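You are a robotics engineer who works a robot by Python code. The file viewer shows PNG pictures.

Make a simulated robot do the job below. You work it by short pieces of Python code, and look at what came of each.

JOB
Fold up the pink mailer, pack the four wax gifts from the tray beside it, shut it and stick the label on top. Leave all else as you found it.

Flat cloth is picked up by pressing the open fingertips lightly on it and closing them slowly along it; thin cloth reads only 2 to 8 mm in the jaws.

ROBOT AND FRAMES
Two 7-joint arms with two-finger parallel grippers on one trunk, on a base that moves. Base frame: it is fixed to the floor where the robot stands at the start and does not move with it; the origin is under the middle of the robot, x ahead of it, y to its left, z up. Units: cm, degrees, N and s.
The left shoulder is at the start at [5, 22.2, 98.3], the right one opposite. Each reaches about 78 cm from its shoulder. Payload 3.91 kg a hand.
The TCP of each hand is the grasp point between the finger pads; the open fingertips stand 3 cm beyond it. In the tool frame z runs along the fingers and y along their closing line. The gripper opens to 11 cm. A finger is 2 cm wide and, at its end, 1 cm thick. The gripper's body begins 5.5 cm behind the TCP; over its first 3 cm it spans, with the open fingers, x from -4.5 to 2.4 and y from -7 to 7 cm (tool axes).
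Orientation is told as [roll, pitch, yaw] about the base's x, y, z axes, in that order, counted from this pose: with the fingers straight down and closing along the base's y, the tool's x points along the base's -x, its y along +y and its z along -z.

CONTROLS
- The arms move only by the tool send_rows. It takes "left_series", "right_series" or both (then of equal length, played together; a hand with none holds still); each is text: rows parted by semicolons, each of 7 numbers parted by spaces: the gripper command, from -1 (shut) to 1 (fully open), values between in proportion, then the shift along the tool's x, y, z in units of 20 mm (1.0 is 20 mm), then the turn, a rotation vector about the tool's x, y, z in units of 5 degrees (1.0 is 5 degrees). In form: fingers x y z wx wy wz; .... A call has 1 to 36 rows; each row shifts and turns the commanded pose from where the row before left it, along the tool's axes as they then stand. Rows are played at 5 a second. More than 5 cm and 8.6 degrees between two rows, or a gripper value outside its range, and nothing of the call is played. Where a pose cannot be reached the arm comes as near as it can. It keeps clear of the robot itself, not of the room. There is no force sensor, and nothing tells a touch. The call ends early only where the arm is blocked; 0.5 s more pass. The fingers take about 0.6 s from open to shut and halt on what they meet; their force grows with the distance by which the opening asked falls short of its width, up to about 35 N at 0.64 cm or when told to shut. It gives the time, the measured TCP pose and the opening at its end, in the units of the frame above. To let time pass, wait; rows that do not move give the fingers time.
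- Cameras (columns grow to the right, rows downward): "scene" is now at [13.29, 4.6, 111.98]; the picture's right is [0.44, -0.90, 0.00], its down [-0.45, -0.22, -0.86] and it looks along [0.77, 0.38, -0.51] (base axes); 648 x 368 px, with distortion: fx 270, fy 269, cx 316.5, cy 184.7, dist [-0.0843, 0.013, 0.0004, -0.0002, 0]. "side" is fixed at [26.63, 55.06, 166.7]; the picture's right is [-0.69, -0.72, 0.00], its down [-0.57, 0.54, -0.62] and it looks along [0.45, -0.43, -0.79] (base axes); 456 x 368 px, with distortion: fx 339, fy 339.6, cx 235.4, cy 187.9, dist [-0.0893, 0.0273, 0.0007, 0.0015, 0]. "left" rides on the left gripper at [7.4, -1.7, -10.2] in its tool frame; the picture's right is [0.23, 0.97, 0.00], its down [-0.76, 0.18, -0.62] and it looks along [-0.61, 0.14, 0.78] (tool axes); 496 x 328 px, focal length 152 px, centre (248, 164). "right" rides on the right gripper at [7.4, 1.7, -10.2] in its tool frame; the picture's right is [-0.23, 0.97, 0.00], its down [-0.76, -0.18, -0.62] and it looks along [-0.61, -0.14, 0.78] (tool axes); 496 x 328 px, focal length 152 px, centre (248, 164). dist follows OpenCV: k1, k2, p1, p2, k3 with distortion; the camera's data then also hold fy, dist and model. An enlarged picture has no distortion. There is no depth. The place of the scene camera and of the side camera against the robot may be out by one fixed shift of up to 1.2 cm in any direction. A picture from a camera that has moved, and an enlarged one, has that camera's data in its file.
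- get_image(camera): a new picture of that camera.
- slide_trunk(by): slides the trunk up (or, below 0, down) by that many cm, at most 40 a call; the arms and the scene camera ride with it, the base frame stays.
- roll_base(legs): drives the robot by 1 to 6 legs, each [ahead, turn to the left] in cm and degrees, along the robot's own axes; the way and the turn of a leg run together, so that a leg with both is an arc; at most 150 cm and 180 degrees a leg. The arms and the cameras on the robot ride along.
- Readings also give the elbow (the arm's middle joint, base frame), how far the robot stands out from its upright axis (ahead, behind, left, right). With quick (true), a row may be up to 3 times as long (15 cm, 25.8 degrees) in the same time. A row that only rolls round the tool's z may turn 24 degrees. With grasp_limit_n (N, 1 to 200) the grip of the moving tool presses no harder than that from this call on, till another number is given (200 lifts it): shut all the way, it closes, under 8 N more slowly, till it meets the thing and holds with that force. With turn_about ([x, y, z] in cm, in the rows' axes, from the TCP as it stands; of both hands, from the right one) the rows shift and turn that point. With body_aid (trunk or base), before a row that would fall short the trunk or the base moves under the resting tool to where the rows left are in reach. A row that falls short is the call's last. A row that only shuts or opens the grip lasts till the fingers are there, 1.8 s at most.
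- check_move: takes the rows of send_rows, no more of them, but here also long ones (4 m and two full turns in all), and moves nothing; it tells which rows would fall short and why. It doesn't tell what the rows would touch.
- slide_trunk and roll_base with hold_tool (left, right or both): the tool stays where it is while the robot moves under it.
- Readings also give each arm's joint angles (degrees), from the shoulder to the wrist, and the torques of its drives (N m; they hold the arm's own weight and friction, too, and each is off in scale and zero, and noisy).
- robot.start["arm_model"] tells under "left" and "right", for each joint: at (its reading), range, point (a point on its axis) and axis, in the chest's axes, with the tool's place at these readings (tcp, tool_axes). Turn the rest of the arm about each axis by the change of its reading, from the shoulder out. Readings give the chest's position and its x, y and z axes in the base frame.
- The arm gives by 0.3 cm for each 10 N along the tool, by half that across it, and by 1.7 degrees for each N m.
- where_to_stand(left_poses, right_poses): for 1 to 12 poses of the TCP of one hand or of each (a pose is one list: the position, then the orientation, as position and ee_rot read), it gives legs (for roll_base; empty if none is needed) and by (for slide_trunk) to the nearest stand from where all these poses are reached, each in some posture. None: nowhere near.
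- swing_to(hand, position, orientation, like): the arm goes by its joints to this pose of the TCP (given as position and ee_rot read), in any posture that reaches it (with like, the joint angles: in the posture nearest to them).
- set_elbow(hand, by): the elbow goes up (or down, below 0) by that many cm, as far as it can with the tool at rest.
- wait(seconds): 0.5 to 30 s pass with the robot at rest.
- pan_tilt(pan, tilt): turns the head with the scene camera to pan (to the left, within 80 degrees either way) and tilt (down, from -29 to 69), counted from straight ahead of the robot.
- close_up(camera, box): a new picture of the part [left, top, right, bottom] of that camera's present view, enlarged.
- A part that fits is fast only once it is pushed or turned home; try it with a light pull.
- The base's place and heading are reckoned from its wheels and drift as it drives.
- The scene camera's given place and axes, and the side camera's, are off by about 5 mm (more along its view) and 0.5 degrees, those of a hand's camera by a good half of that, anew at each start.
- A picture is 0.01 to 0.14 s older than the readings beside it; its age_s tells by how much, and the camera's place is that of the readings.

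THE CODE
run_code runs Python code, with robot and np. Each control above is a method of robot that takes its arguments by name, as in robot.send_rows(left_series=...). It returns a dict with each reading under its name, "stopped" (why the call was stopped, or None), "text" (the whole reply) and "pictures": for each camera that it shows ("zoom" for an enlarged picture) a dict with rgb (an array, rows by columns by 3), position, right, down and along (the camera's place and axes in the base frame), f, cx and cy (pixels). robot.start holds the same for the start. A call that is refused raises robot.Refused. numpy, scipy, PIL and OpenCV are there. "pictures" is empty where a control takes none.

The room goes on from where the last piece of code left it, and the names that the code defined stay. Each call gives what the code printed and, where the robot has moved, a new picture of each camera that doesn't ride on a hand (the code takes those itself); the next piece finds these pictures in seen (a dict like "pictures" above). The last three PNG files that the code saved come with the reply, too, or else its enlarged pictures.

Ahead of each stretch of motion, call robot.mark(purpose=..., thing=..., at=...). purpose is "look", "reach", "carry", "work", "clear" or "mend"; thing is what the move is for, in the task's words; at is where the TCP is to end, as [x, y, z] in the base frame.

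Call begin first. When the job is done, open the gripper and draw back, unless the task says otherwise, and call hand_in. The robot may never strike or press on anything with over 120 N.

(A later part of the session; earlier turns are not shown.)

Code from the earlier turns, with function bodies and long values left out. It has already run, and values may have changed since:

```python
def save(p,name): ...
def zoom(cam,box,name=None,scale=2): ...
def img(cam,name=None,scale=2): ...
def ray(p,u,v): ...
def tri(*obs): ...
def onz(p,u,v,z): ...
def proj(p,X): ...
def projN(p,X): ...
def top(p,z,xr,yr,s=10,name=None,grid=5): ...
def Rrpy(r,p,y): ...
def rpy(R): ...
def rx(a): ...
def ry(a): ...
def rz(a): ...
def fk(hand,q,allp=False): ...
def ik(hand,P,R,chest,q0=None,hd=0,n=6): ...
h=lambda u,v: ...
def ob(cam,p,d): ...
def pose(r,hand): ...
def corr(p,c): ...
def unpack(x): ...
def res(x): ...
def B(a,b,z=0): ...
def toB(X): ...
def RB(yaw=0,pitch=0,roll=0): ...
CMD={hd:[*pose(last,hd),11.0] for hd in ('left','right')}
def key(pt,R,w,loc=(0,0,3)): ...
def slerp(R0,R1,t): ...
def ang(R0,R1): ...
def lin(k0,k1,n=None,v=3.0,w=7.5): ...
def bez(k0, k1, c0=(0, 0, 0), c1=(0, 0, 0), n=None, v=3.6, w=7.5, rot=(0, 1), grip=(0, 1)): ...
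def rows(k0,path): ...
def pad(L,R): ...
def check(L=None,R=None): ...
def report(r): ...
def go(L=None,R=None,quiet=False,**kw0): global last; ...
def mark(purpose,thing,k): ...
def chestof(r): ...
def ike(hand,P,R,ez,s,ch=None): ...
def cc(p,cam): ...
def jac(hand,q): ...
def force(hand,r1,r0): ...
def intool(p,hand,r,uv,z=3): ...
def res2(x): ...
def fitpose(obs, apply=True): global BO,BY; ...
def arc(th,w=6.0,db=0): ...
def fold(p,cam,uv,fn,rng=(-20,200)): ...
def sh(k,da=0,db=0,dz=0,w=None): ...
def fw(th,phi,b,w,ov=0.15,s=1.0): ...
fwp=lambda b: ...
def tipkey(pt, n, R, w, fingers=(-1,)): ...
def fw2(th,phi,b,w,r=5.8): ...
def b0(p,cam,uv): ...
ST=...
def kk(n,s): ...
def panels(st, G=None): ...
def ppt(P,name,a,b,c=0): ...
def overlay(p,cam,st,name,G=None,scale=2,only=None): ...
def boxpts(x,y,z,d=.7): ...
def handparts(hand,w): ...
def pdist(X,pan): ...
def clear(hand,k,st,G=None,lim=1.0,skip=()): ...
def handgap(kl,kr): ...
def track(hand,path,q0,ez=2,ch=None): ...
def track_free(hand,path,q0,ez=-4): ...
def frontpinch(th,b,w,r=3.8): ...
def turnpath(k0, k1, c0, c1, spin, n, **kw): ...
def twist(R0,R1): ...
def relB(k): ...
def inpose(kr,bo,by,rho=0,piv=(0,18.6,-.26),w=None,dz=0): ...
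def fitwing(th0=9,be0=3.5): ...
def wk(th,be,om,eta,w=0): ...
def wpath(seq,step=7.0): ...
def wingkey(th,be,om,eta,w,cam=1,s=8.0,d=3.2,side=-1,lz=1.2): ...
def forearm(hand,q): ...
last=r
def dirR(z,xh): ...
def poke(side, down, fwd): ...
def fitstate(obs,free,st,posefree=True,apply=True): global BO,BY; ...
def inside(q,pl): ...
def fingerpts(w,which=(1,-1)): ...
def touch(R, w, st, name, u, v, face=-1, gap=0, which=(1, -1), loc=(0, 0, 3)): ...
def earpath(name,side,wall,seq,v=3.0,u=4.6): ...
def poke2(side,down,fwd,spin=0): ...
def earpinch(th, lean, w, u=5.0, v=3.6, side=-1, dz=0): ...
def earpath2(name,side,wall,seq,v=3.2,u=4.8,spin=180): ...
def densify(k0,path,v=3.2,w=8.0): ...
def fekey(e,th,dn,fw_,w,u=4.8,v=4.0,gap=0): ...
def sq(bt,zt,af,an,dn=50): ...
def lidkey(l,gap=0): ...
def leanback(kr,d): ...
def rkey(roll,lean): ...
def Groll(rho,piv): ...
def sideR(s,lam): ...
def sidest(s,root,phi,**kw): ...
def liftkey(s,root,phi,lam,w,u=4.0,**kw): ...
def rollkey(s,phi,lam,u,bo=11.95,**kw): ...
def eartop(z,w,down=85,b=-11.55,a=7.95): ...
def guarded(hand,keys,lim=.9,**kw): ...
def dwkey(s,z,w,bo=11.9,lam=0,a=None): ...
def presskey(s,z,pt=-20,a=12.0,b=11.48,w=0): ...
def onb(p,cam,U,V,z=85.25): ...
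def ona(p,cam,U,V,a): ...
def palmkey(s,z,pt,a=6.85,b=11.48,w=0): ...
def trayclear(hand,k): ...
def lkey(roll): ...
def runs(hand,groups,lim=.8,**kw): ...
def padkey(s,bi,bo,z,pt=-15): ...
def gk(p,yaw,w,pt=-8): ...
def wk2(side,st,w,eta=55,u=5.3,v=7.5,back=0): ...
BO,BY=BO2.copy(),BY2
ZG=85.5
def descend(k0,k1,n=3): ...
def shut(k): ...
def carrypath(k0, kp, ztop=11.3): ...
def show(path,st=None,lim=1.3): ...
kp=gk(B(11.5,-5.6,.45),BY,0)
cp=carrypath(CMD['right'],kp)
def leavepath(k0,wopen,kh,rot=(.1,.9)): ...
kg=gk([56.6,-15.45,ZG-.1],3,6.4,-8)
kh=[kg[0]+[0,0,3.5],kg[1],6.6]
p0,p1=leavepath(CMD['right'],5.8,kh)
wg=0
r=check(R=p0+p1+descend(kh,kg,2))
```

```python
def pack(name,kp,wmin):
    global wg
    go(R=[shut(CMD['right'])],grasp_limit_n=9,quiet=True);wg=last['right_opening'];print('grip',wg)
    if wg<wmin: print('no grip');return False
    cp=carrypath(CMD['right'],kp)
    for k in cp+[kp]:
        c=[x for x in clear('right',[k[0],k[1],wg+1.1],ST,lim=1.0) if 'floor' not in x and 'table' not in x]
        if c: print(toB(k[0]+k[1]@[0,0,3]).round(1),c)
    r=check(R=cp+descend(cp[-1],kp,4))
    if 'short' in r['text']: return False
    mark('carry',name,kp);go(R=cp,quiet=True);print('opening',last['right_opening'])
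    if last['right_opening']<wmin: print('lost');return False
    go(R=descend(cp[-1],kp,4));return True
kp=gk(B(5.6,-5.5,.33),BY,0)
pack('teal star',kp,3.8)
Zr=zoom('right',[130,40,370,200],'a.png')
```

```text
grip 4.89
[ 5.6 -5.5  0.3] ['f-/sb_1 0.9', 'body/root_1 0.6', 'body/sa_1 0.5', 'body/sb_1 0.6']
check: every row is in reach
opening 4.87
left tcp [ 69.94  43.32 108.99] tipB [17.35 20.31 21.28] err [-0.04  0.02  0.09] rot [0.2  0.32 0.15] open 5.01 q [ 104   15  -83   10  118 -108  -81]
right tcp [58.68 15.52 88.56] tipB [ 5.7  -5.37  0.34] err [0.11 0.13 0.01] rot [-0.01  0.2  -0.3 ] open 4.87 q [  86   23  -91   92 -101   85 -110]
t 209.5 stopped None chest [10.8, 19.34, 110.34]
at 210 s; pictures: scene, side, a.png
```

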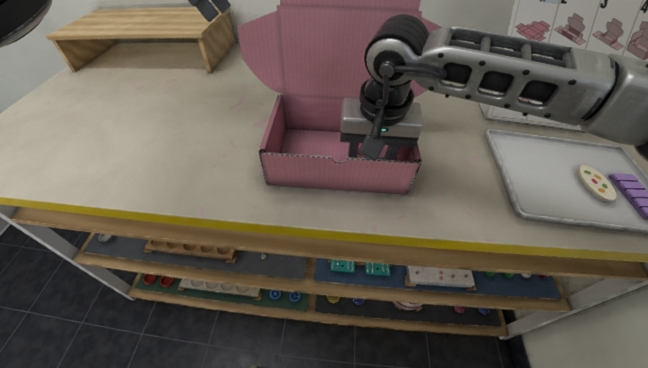

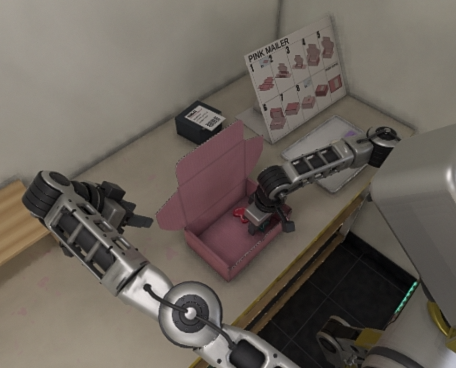

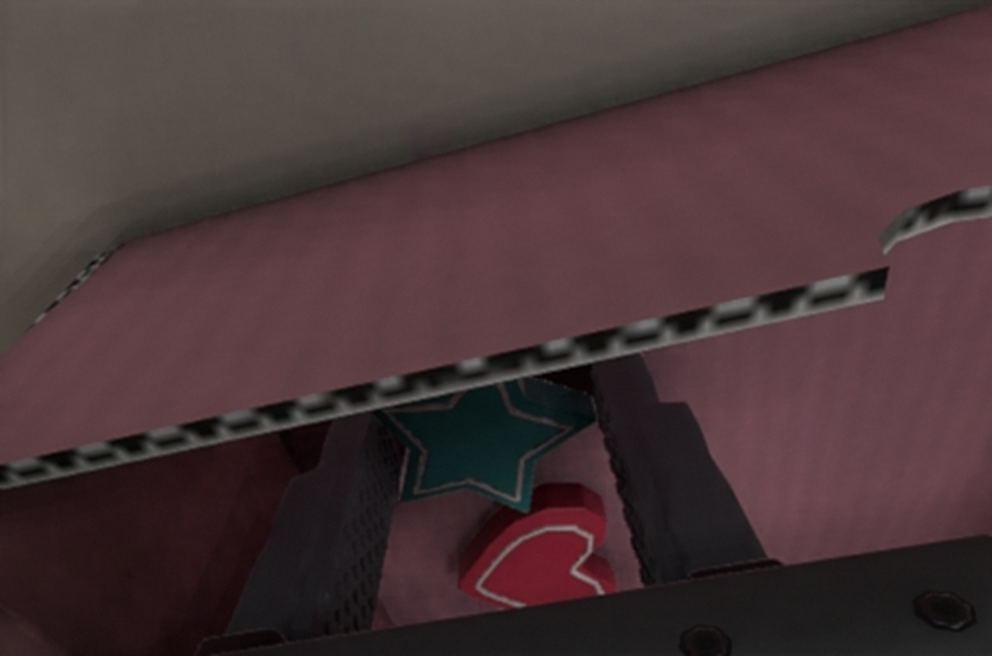

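```python
def nextgift(prev,name,wopen,kg,wh,rot=(.1,.9)):
    kh=[kg[0]+[0,0,3.5],kg[1],wh];p0,p1=leavepath(CMD['right'],wopen,kh,rot)
    for k in p1:
        c=clear('right',k,ST,lim=.6)
        if c: print(toB(k[0]+k[1]@[0,0,3]).round(1),c)
    r=check(R=p0+p1+descend(kh,kg,2))
    if 'short' in r['text']: return False
    mark('clear',prev,p1[2]);go(R=p0+p1[:3],quiet=True)
    mark('reach',name,kg);go(R=p1[3:]+descend(kh,kg,2));return True
kg=gk([60.1,-26.8,ZG-.1],-87.3,10.0)
nextgift('teal star','cream oval',6.0,kg,10.2)
Zr=zoom('right',[120,50,380,210],'a.png');Zs=zoom('side',[190,170,300,280],'b.png')
```

```text
check: every row is in reach
left tcp [ 69.92  43.33 108.99] tipB [17.33 20.32 21.28] err [-0.06  0.03  0.09] rot [0.2  0.32 0.15] open 5.01 q [ 103   16  -81   11  117 -108  -81]
right tcp [ 59.84 -26.19  88.49] tipB [  5.   -47.51   0.27] err [-0.23  0.2   0.12] rot [-0.  -0.  -0.4] open 10.18 q [ 86  65 -91  77 -98  87 -78]
t 215.0 stopped None chest [10.71, 19.47, 110.54]
at 215 s; pictures: scene, side, a.png, b.png
```

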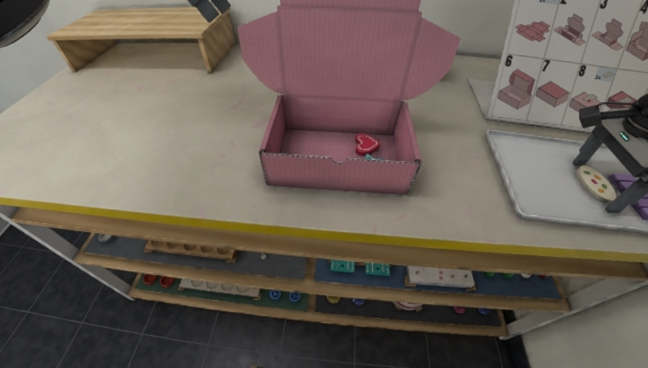

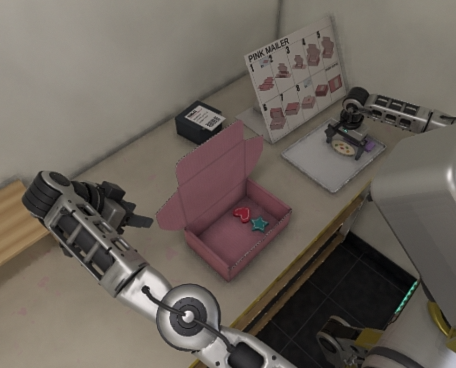

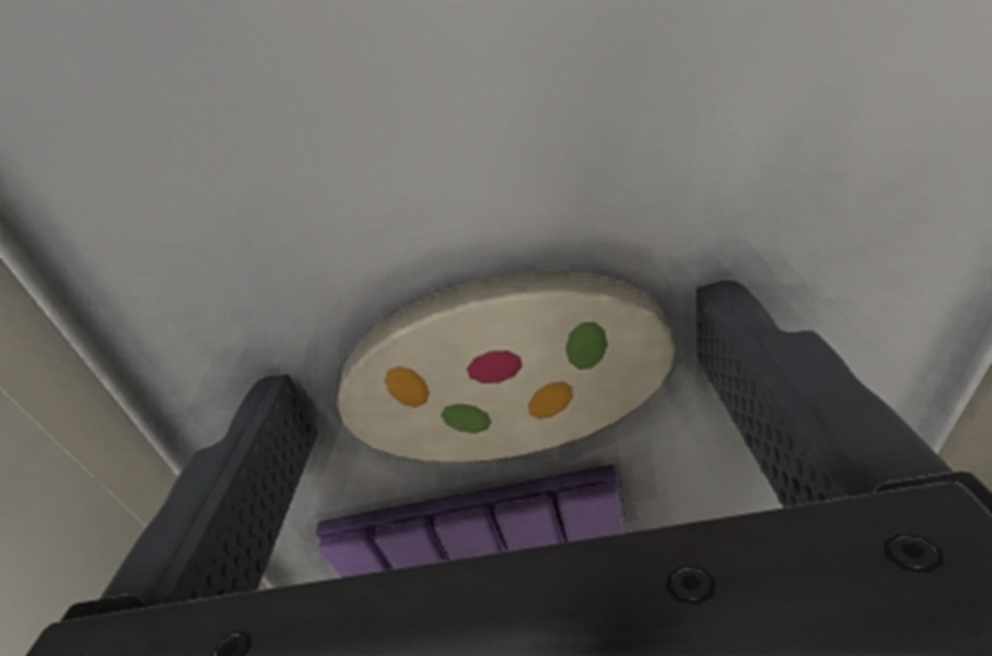

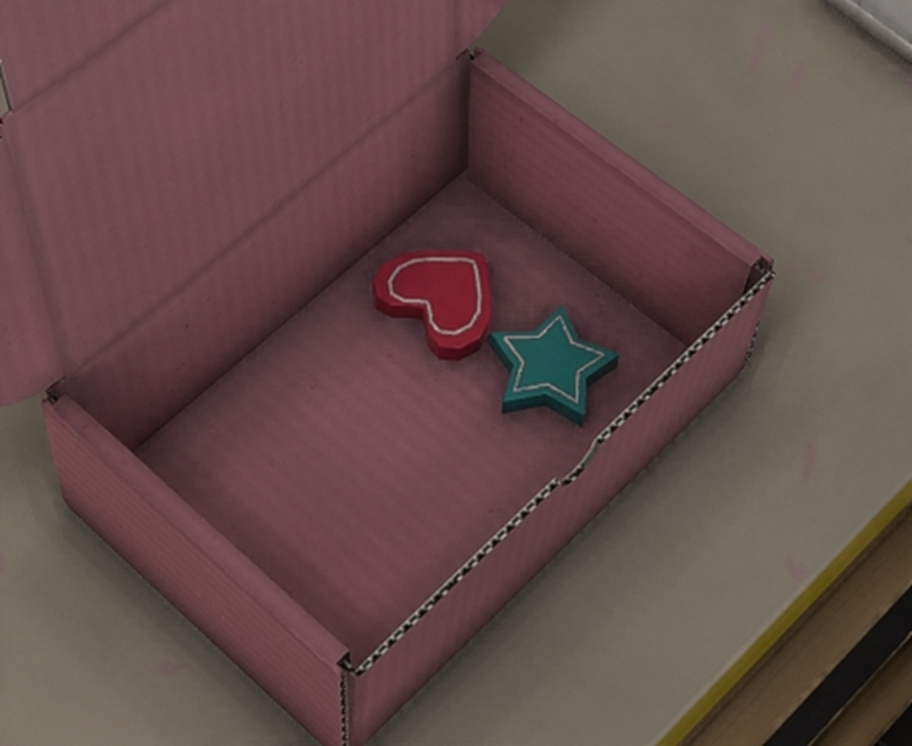

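```python
kp=gk(B(11.8,3.8,.33),BY,0)
pack('cream oval',kp,7.6)
Zr=zoom('right',[120,50,380,210],'a.png')
```

```text
grip 8.42
[11.8  3.8  0.3] ['f+/sa1 1.0', 'f+/sb1 0.8', 'body/sb1 1.0']
check: every row is in reach
opening 8.4
left tcp [ 69.87  43.38 108.8 ] tipB [17.3  20.36 21.1 ] err [-0.11  0.09 -0.1 ] rot [-0.15 -0.14  0.14] open 5.01 q [ 104   18  -86   15  123 -106  -80]
right tcp [64.6  24.95 88.52] tipB [11.96  3.84  0.3 ] err [ 0.16  0.05 -0.03] rot [-0.1  -0.   -0.21] open 8.4 q [  87   -1  -91   58  -99   84 -121]
t 222.4 stopped None chest [10.7, 19.44, 110.21]
at 222 s; pictures: scene, side, a.png
```

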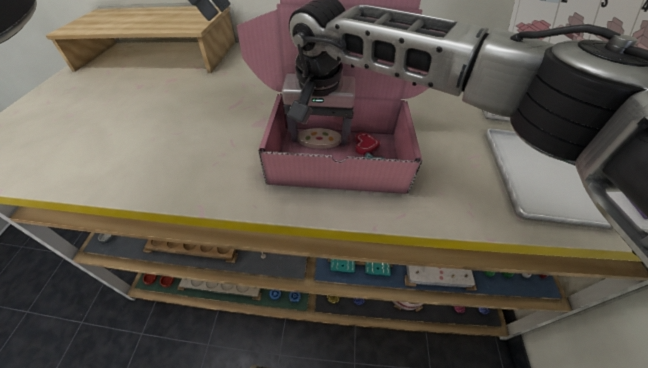

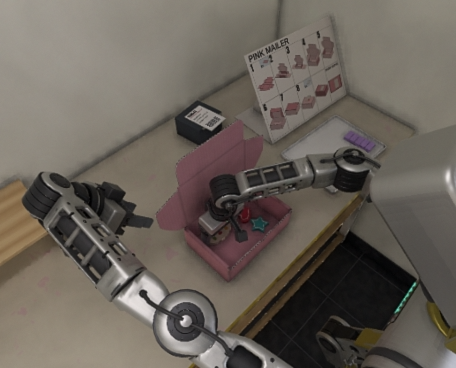

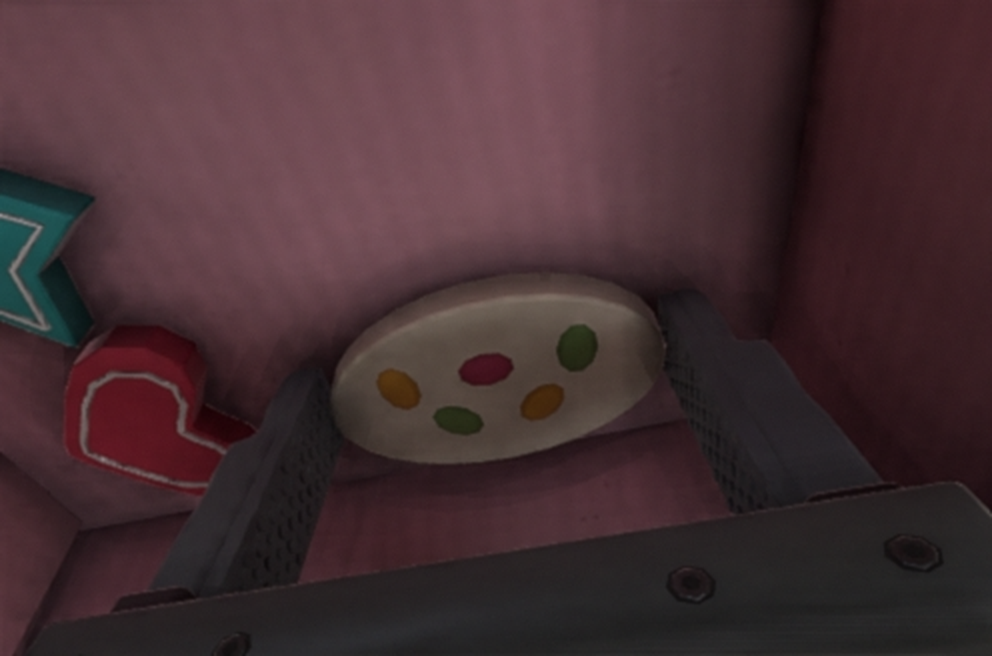

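```python
kg=gk([58.15,-33.9,ZG-.2],3.8,6.0,0)
nextgift('cream oval','purple bar',9.3,kg,6.1)
Zr=zoom('right',[120,20,380,210],'a.png');Zs=zoom('side',[190,170,300,280],'b.png')
```

```text
check: right hand would fall short: row 19, 20, 21, 22 (row 19: joint 7 at its end (1 is at the shoulder); short by 2.9 cm and 1.0 degrees; another posture of the arm reaches the last pose; with body_aid the robot looks for a place from which the rows are in reach)
at 222 s; pictures: scene, side, a.png, b.png
```

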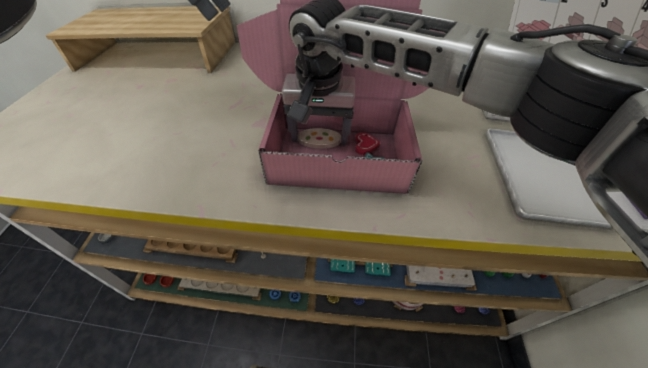

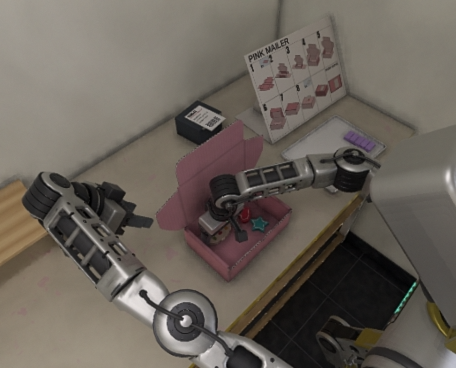

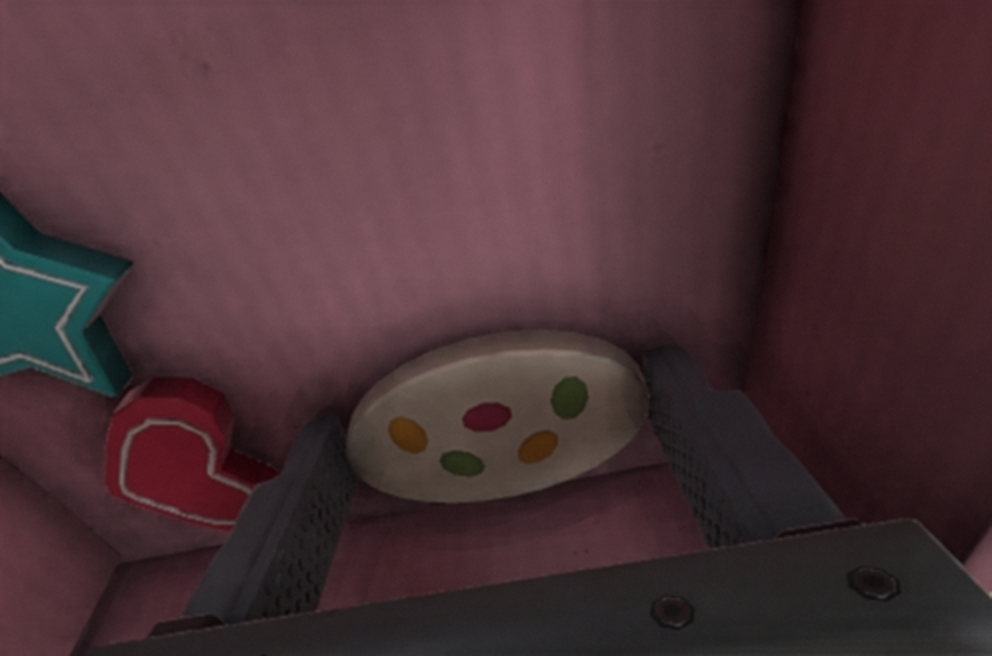

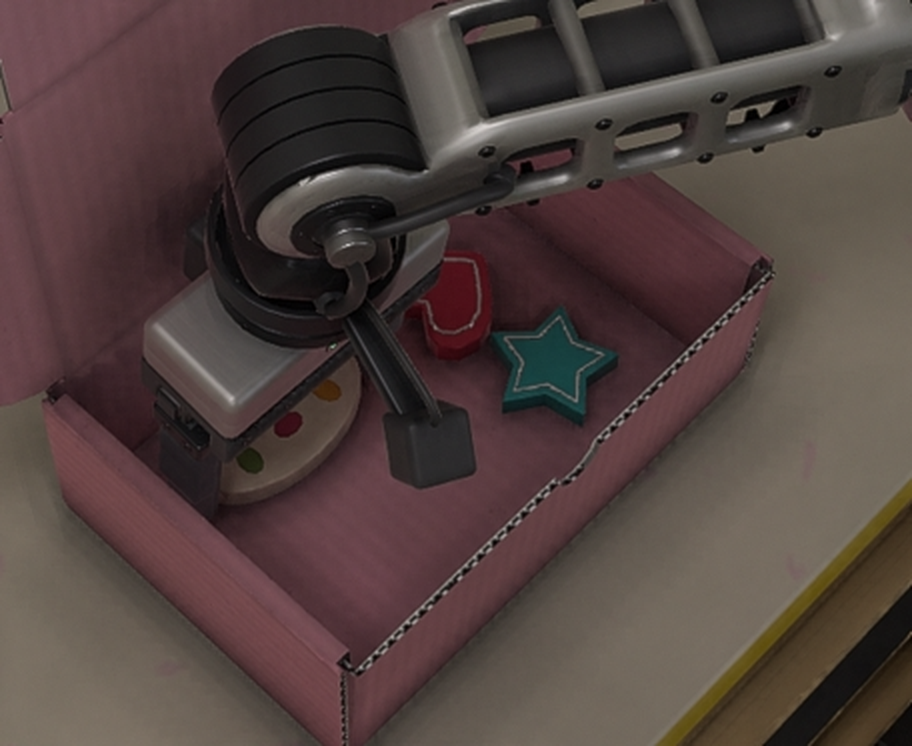

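```python
kg=gk([58.15,-33.9,ZG-.15],3.8-180,6.0,0);kh=[kg[0]+[0,0,3.5],kg[1],6.1]
k0=CMD['right'];p0=[[k0[0],k0[1],9.3]]+[[k0[0]+[dx,0,z],k0[1],9.3] for dx,z in ((0,1.2),(-.5,4.6),(-2,8.4))]
ku=p0[-1];tp=turnpath(ku,kh,[-5,-1,6],[0,1,11],178,23,grip=(0,.4),rot=(0,.97))
print('end err',ang(tp[-1][1],kh[1]),[round(ang(a[1],b[1]),1) for a,b in zip([ku]+tp,tp)])
for k in p0+tp:
    c=clear('right',k,ST,lim=1.2)
    if c: print(toB(k[0]+k[1]@[0,0,3]).round(1),c)
print([rpy(k[1]).round() for k in tp[::4]])
r=check(R=p0+tp+descend(kh,kg,2))
```

```text
end err 4.336483240647888e-16 [np.float64(8.0), np.float64(8.0), np.float64(8.0), np.float64(8.0), np.float64(8.0), np.float64(8.0), np.float64(8.0), np.float64(8.0), np.float64(8.0), np.float64(8.0), np.float64(8.0), np.float64(8.0), np.float64(8.0), np.float64(8.0), np.float64(8.0), np.float64(8.0), np.float64(8.0), np.float64(8.0), np.float64(8.0), np.float64(8.0), np.float64(8.0), np.float64(8.0), np.float64(2.5)]
[11.8  3.8  0.3] ['f+/floor 0.2', 'f+/sa1 1.1', 'f+/sb1 0.9', 'f+/table 0.4', 'f-/floor 0.2', 'f-/table 0.4', 'body/sa1 1.1', 'body/sb1 1.1']
[11.8  3.8  1.5] ['f+/sa1 1.1', 'f+/sb1 0.9']
[11.3  3.8  4.9] ['f+/sa1 1.1', 'f+/sb1 0.9']
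[array([ 1., -8., -6.]), array([  4.,  -5., -38.]), array([  5.,  -1., -70.]), array([   3.,    1., -102.]), array([   1.,    1., -134.]), array([   0.,    0., -166.])]
check: every row is in reach
at 222 s; pictures: scene, side
```

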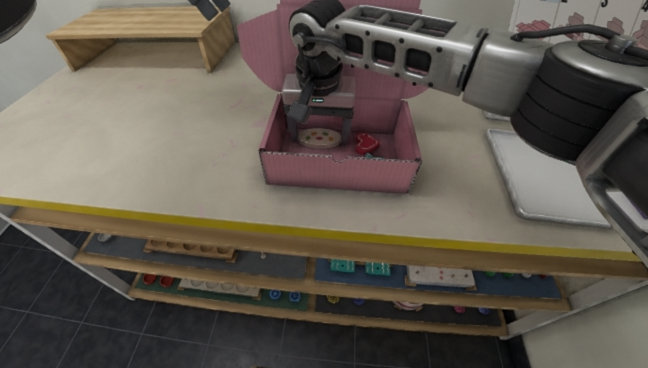

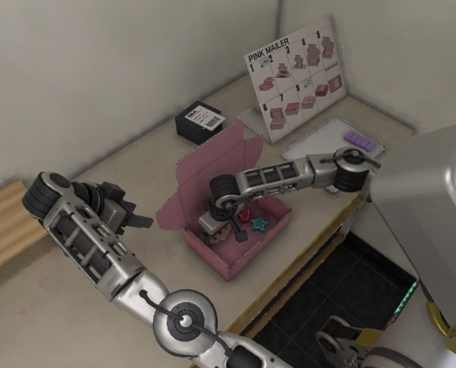

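```python
mark('clear','cream oval',ku);go(R=p0,quiet=True)
mark('reach','purple bar',kg);go(R=tp,quiet=True)
Pm,Rm=pose(last,'right');e=Pm-kh[0];print('hover err',e)
kg2=[kg[0]-np.clip(e,-.3,.3)*[1,1,.5],kg[1],kg[2]]
go(R=descend(kh,kg2,2))
Zr=zoom('right',[120,20,380,210],'a.png');Zs=zoom('side',[190,170,300,280],'b.png')
```

```text
hover err [0.03 0.04 0.  ]
left tcp [ 69.88  43.38 108.78] tipB [17.31 20.36 21.08] err [-0.1   0.09 -0.12] rot [-0.15 -0.14  0.14] open 5.01 q [ 104   18  -86   16  123 -106  -79]
right tcp [ 58.1  -33.83  88.47] tipB [  3.   -54.66   0.22] err [-0.02  0.11  0.12] rot [ 0.11 -0.09 -0.1 ] open 6.12 q [ 82  69 -84  63 -92  87  -8]
t 230.0 stopped None chest [10.74, 19.34, 110.39]
at 230 s; pictures: scene, side, a.png, b.png
```

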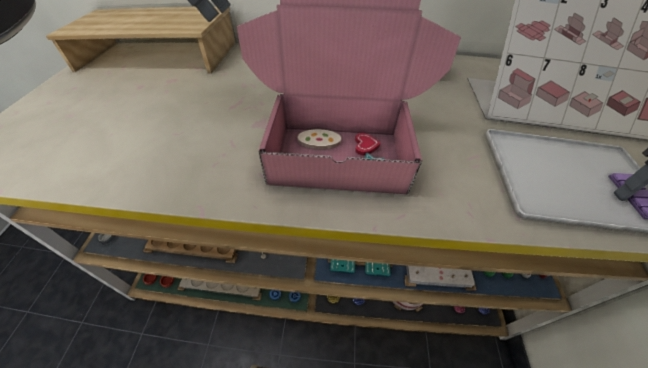

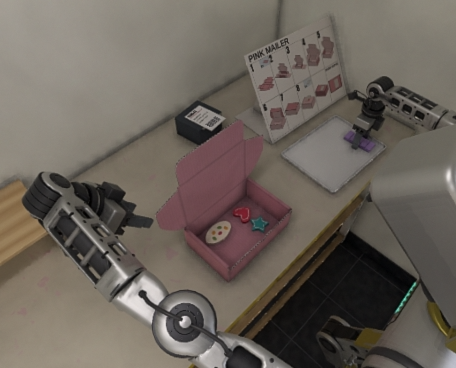

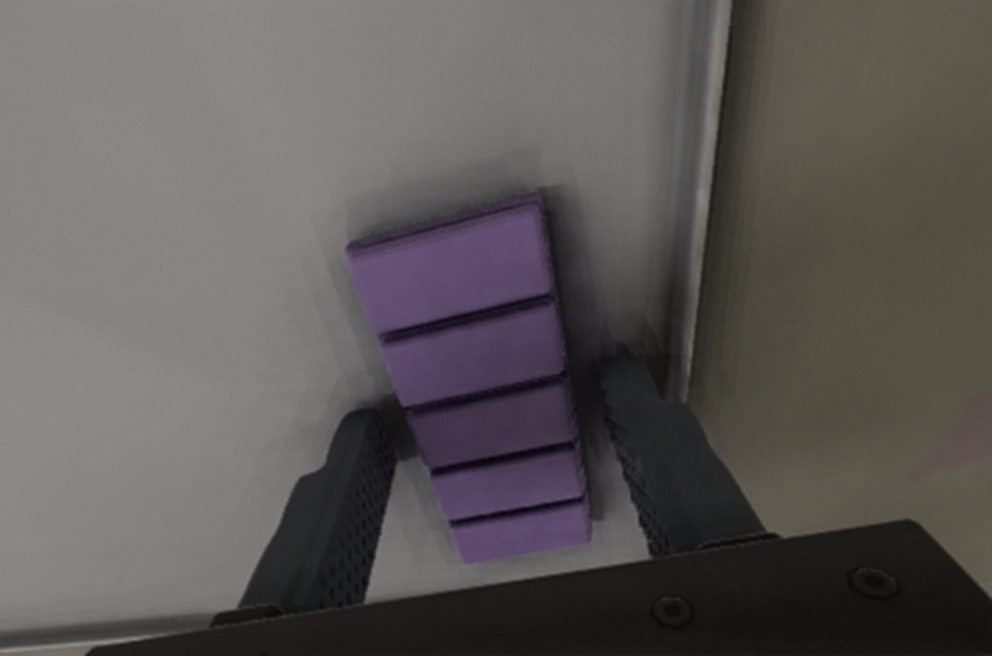

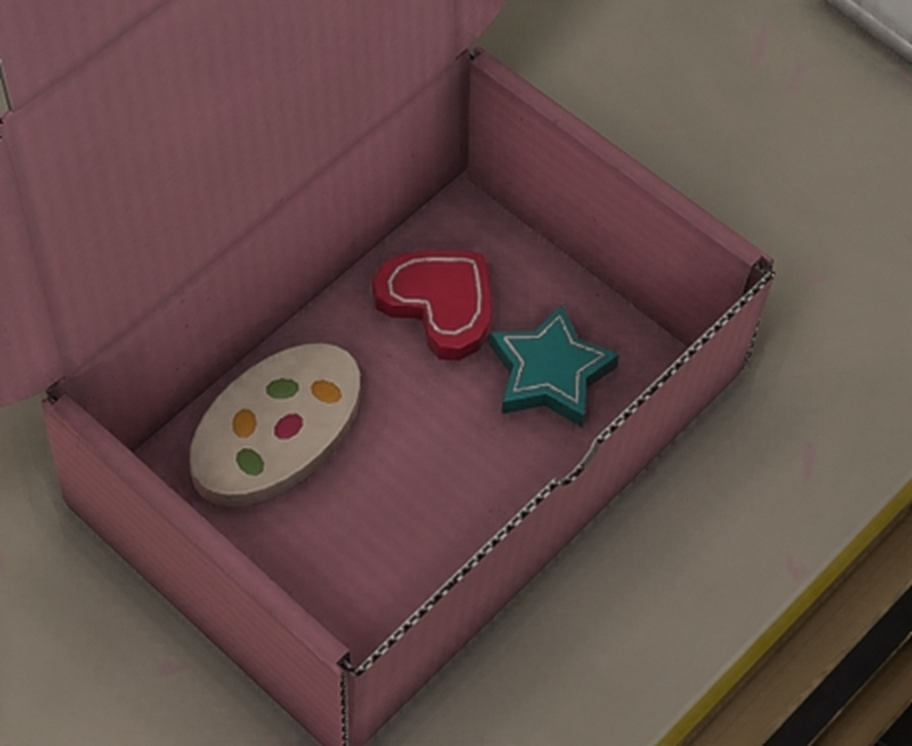

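```python
kp=gk(B(5.25,3.3,.33),BY-90,0,0)
pack('purple bar',kp,4.0)
Zr=zoom('right',[120,20,380,210],'a.png');Zs=zoom('side',[140,100,320,290]);Zc=zoom('scene',[200,0,480,200]);Zl=img('left')
overlay(Zs,'side',ST,'b.png');overlay(Zl,'left',ST,'c.png')
```

```text
grip 4.47
[5.3 3.3 0.3] ['f-/front 0.9']
check: every row is in reach
opening 4.43
left tcp [ 69.89  43.38 108.77] tipB [17.32 20.35 21.07] err [-0.09  0.09 -0.13] rot [-0.25 -0.15  0.04] open 5.01 q [ 104   17  -86   14  122 -107  -80]
right tcp [58.57 24.47 88.65] tipB [5.49 3.58 0.4 ] err [0.25 0.28 0.07] rot [-0.1  0.1 -0.2] open 4.43 q [ 86   4 -90  70 -93  89 -23]
t 237.3 stopped None chest [10.69, 19.4, 110.18]
at 237 s; pictures: scene, side, a.png, b.png, c.png
```

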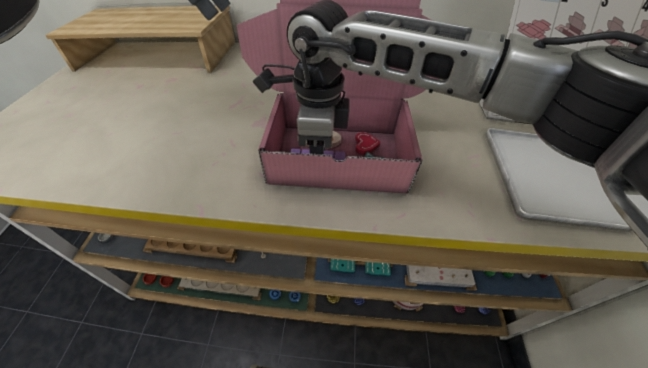

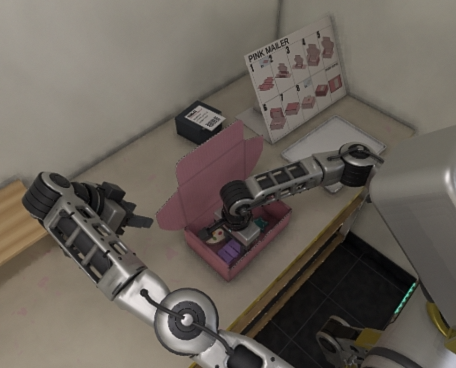

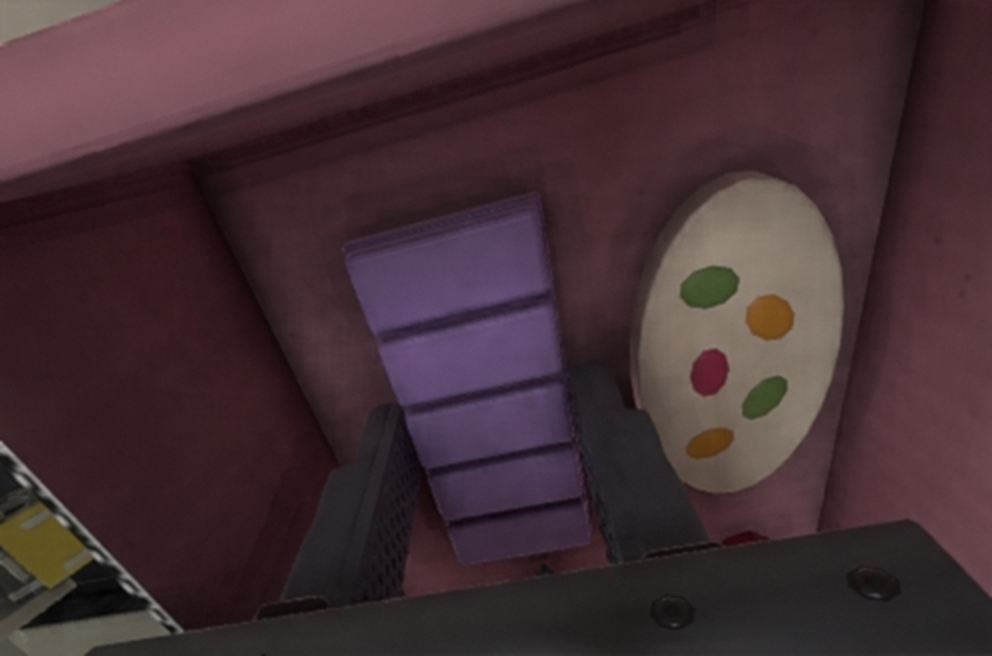

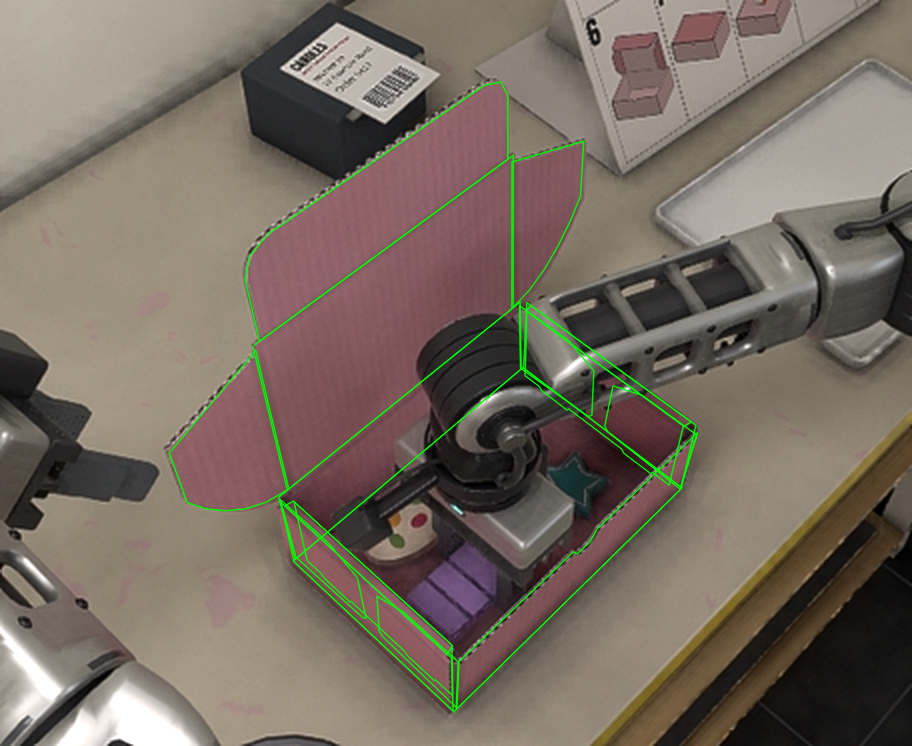

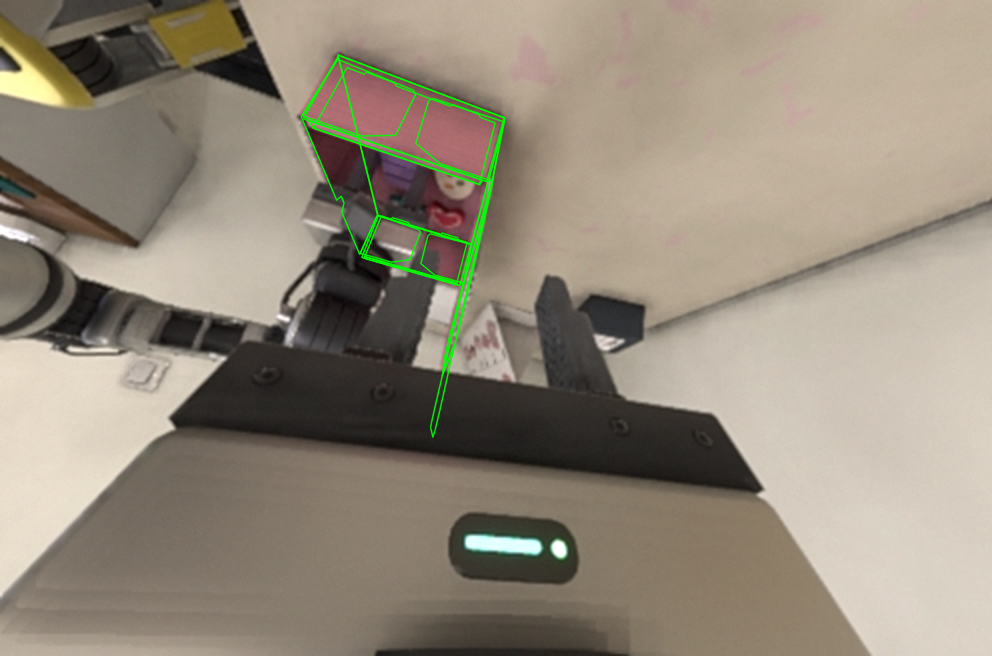

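```python
ETA,UW,VW=50,4.7,7.2
def wst(om,lid,back=87,tuck=0): return dict(ST,wing1=om,wing_1=om,lid=lid,back=back,tuck=tuck)
def wkey(s,st,w=0,back=0): return wk2(s,st,w,ETA,UW,VW,back)
seqW=[(1.5,1.2),(9,0),(17,-1.5)]+[(o,-3) for o in (25,33,41,49,57,65,73,81)]+[(88,-1),(92,4),(93,11),(93,18),(93,25),(93,31),(93,37),(93,41)]
for om,l in seqW[::2]+seqW[-1:]:
    st=wst(om,l);kl,kr=wkey(1,st),wkey(-1,st)
    print(om,l,clear('left',[kl[0],kl[1],.26],st,lim=1.5,skip=('wing1',)),clear('right',[kr[0],kr[1],.26],st,lim=1.5,skip=('wing_1',)),handgap(kl,kr))
for tk in (60,80,95,105,112): print(tk,clear('left',[kl[0],kl[1],.26],wst(93,41,87,tk),lim=1.5,skip=('wing1',)))
kRw=wkey(-1,ST,4,7.2);k0=CMD['right']
pR0=[[k0[0],k0[1],5.3]]+[[k0[0]+[0,0,z],k0[1],5.3] for z in (1.2,4.6,8.4)]
pR1=bez(pR0[-1],kRw,[0,-4,6],[-8,-9,4],v=4.2,grip=(.3,.8))
for k in pR0[1:]+pR1:
    c=clear('right',k,ST,lim=1.3)
    if c: print(toB(k[0]+k[1]@[0,0,3]).round(1),c)
kLw=wkey(1,ST,4,7.2)
pathR=pR0+pR1+lin(kRw,wkey(-1,ST,3),n=2)+[wkey(-1,wst(*s)) for s in seqW[1:]]
pathL=lin(CMD['left'],kLw,n=2)+lin(kLw,wkey(1,ST,3),n=2)+[wkey(1,wst(*s)) for s in seqW[1:]]
print(len(pathR));check(R=densify(CMD['right'],[pR0[-1]]+pR1[2::3]+[kRw]+pathR[len(pR0)+len(pR1):],v=40,w=30)[:36]) if False else None
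check(R=(pR0[-1:]+pR1+pathR[len(pR0)+len(pR1):])[:36]);check(L=pathL)
for hd,pth in (('left',pathL),('right',pathR)):
    for e,q in track_free(hd,pth,last[hd+'_joint angles'])[-20::3]: print(hd,e,q,forearm(hd,q))
```

```text
1.5 1.2 [] [] 29.2
17 -1.5 [] [] 28.3
33 -3 [] [] 26.9
49 -3 [] [] 22.8
65 -3 [] [] 17.0
81 -3 [] [] 11.4
92 4 [] [] 7.3
93 18 [] [] 6.8
93 31 [] [] 6.8
93 41 ['f+/sa1 1.5'] ['f+/sa_1 1.5'] 6.8
93 41 ['f+/sa1 1.5'] ['f+/sa_1 1.5'] 6.8
60 ['f+/sa1 1.5']
80 ['f+/sa1 1.5', 'body/tuck 1.1']
95 ['f+/sa1 1.5', 'f-/tuck 1.5', 'body/tuck 1.2']
105 ['f+/sa1 1.5', 'f-/tuck 0.9']
112 ['f+/tuck 1.4', 'f+/sa1 1.5', 'f-/tuck 0.6']
[5.3 3.3 1.5] ['f-/front 1.0']
[5.3 3.3 4.9] ['f-/front 1.2']
35
check: every row is in reach
check: left hand would fall short: row 14, 15, 16, 17 (row 14: the arm would meet the other arm; short by 0.4 cm and 3.0 degrees; another posture of the arm reaches the last pose; with body_aid the robot looks for a place from which the rows are in reach)
left 0.0 [  78   18  -18   46   70 -114  -66] (16.7, array([ 43.,  51., 106.]), array([ 68.,  53., 119.]))
left 0.0 [ 78  35 -52  68  98 -89 -40] (17.2, array([ 39.,  58., 106.]), array([ 65.,  50., 117.]))
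left 0.0 [ 77  42 -56  89  87 -80  -4] (17.6, array([ 37.,  61., 106.]), array([ 59.,  46., 118.]))
left 0.0 [ 78  39 -58 101  68 -85  31] (17.5, array([ 38.,  60., 106.]), array([ 54.,  39., 118.]))
left 0.0 [ 79  30 -61 105  53 -99  60] (16.8, array([ 41.,  56., 106.]), array([ 52.,  32., 118.]))
left 0.0 [ 80  35 -77 122  32 -95  82] (17.2, array([ 40.,  58., 106.]), array([ 45.,  30., 111.]))
left 0.0 [  82   36 -100  129    2  -94  100] (13.5, array([ 39.,  58., 106.]), array([ 40.,  30., 102.]))
right 0.0 [  79   18  -18   45 -111  114  -67] (17.2, array([ 45., -10., 107.]), array([ 71., -11., 120.]))
right 0.0 [ 78  35 -52  67 -82  89 -41] (17.2, array([ 42., -18., 106.]), array([ 67.,  -8., 117.]))
right 0.0 [ 77  42 -56  89 -93  80  -5] (17.6, array([ 40., -21., 106.]), array([ 60.,  -4., 118.]))
right 0.0 [  78   39  -58  101 -111   85   31] (17.5, array([ 41., -19., 106.]), array([ 56.,   2., 118.]))
right 0.0 [  79   30  -61  105 -127   99   59] (16.8, array([ 43., -15., 106.]), array([ 52.,   9., 118.]))
right 0.0 [  80   36  -77  122 -148   94   81] (17.3, array([ 42., -18., 106.]), array([ 45.,  10., 111.]))
right 0.0 [  82   37  -99  129 -178   94  100] (13.8, array([ 42., -18., 106.]), array([ 41.,  10., 103.]))
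at 237 s; pictures: scene, side
```

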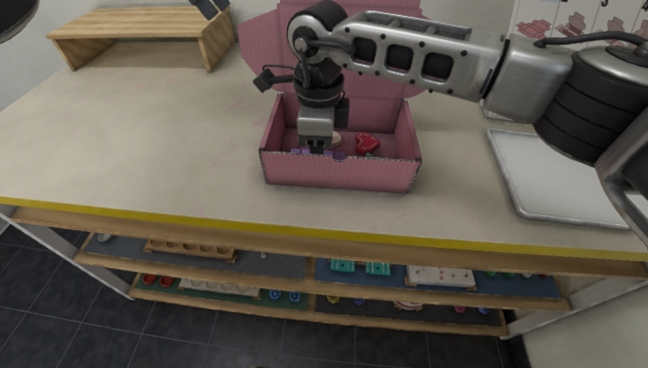

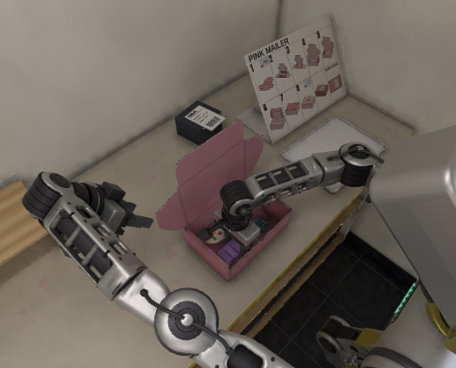

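```python
mark('clear','purple bar',pR0[-1]);go(R=pR0,quiet=True)
n=len(pR1);pl_=[CMD['left']]*(n-3)+lin(CMD['left'],kLw,n=3)
mark('reach','wings of the lid',kRw);go(L=pl_,R=pR1)
Zs=zoom('side',[140,100,320,290]);Zc=zoom('scene',[200,0,480,200]);Zl=img('left');Zr=img('right')
overlay(Zs,'side',ST,'a.png');overlay(Zl,'left',ST,'b.png');overlay(Zr,'right',ST,'c.png')
pathR=lin(kRw,wkey(-1,ST,3),n=2)+[wkey(-1,wst(*s)) for s in seqW[1:]];pathL=lin(kLw,wkey(1,ST,3),n=2)+[wkey(1,wst(*s)) for s in seqW[1:]]
r=check(L=pathL,R=pathR)
```

```text
left tcp [ 68.61  43.22 107.76] tipB [16.16 20.04 20.21] err [-0.1   0.04 -0.11] rot [-0.07 -0.04 -0.08] open 4.06 q [100  32 -82  40 125 -97 -72]
right tcp [ 70.21  -0.46 107.81] tipB [ 16.24 -19.82  20.26] err [-0.04  0.19 -0.06] rot [-0.13  0.04 -0.26] open 4.14 q [ 94  29 -64  38 -70 102 -70]
t 241.7 stopped None chest [10.68, 19.4, 110.18]
check: every row is in reach
at 242 s; pictures: scene, side, a.png, b.png, c.png
```

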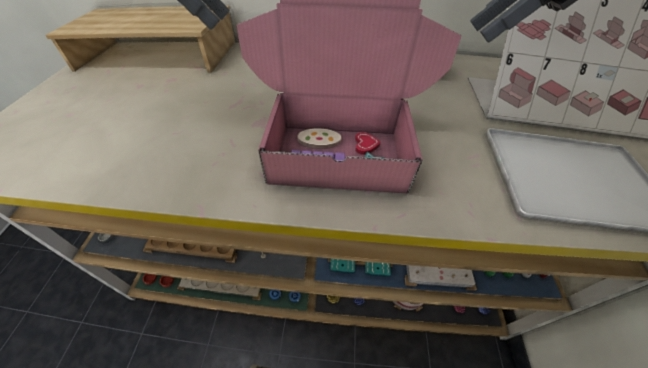

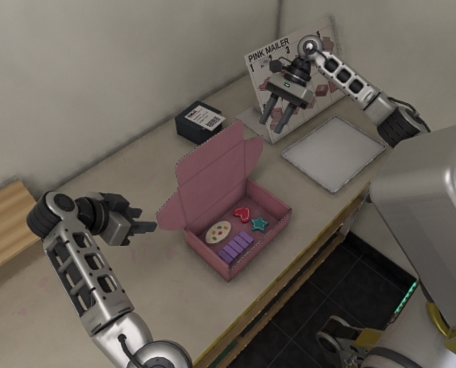

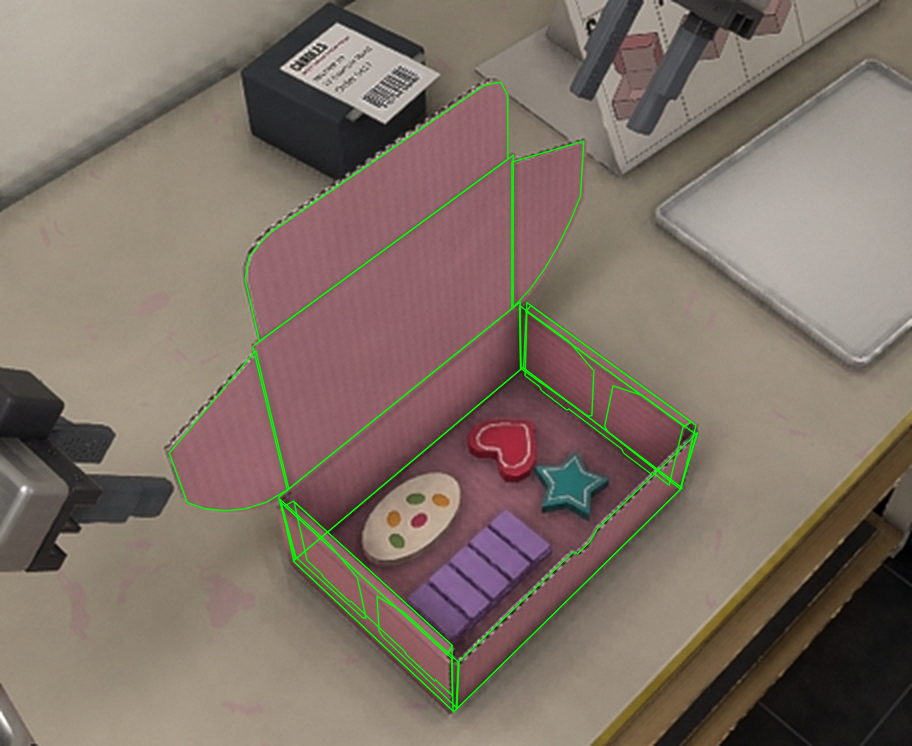

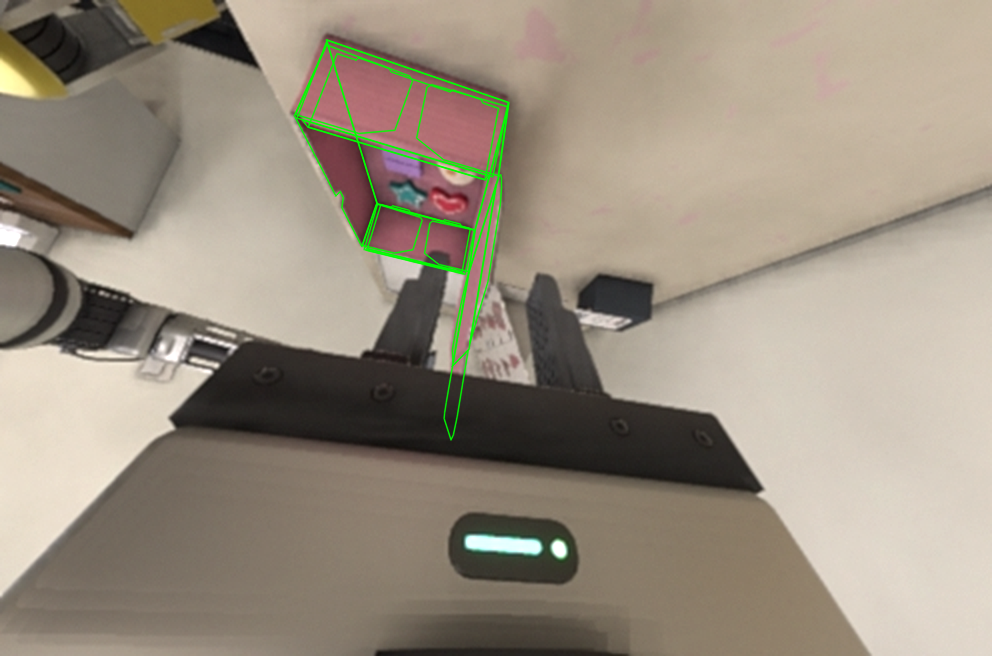

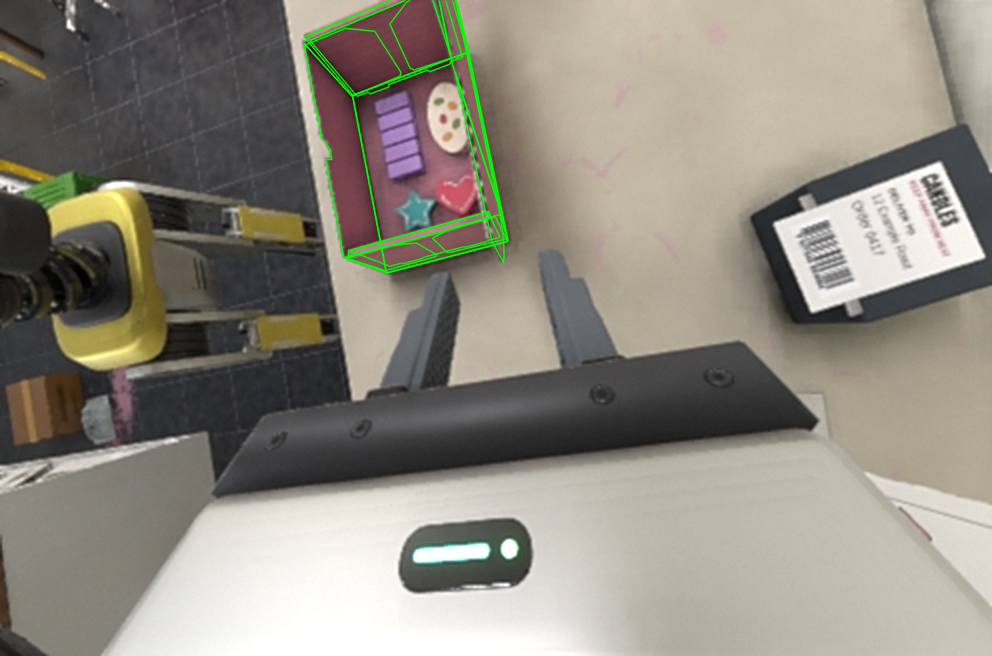

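```python
LBr=zoom('right',[370,55,496,170],'a.png');LBs2=zoom('side',[165,95,235,150],'b.png')
kl,kr=wkey(1,ST,2.5),wkey(-1,ST,2.5)
mark('reach','wings of the lid',kr)
go(L=descend(kLw,kl,3)+[shut(kl)],R=descend(kRw,kr,3)+[shut(kr)],grasp_limit_n=200)
Zs=zoom('side',[140,100,320,290]);overlay(Zs,'side',ST,'c.png')
```

```text
left tcp [ 68.7   38.61 102.41] tipB [16.08 15.43 14.86] err [-0.11  0.05  0.05] rot [-0.08  0.11 -0.31] open 0.2 q [ 93  32 -81  51 123 -87 -67]
right tcp [ 69.92   4.   102.46] tipB [ 16.11 -15.35  14.9 ] err [-0.12  0.03  0.1 ] rot [-0.23  0.04 -0.26] open 0.21 q [ 87  30 -64  50 -71  93 -65]
t 243.1 stopped None chest [10.68, 19.41, 110.18]
at 243 s; pictures: scene, side, a.png, b.png, c.png
```

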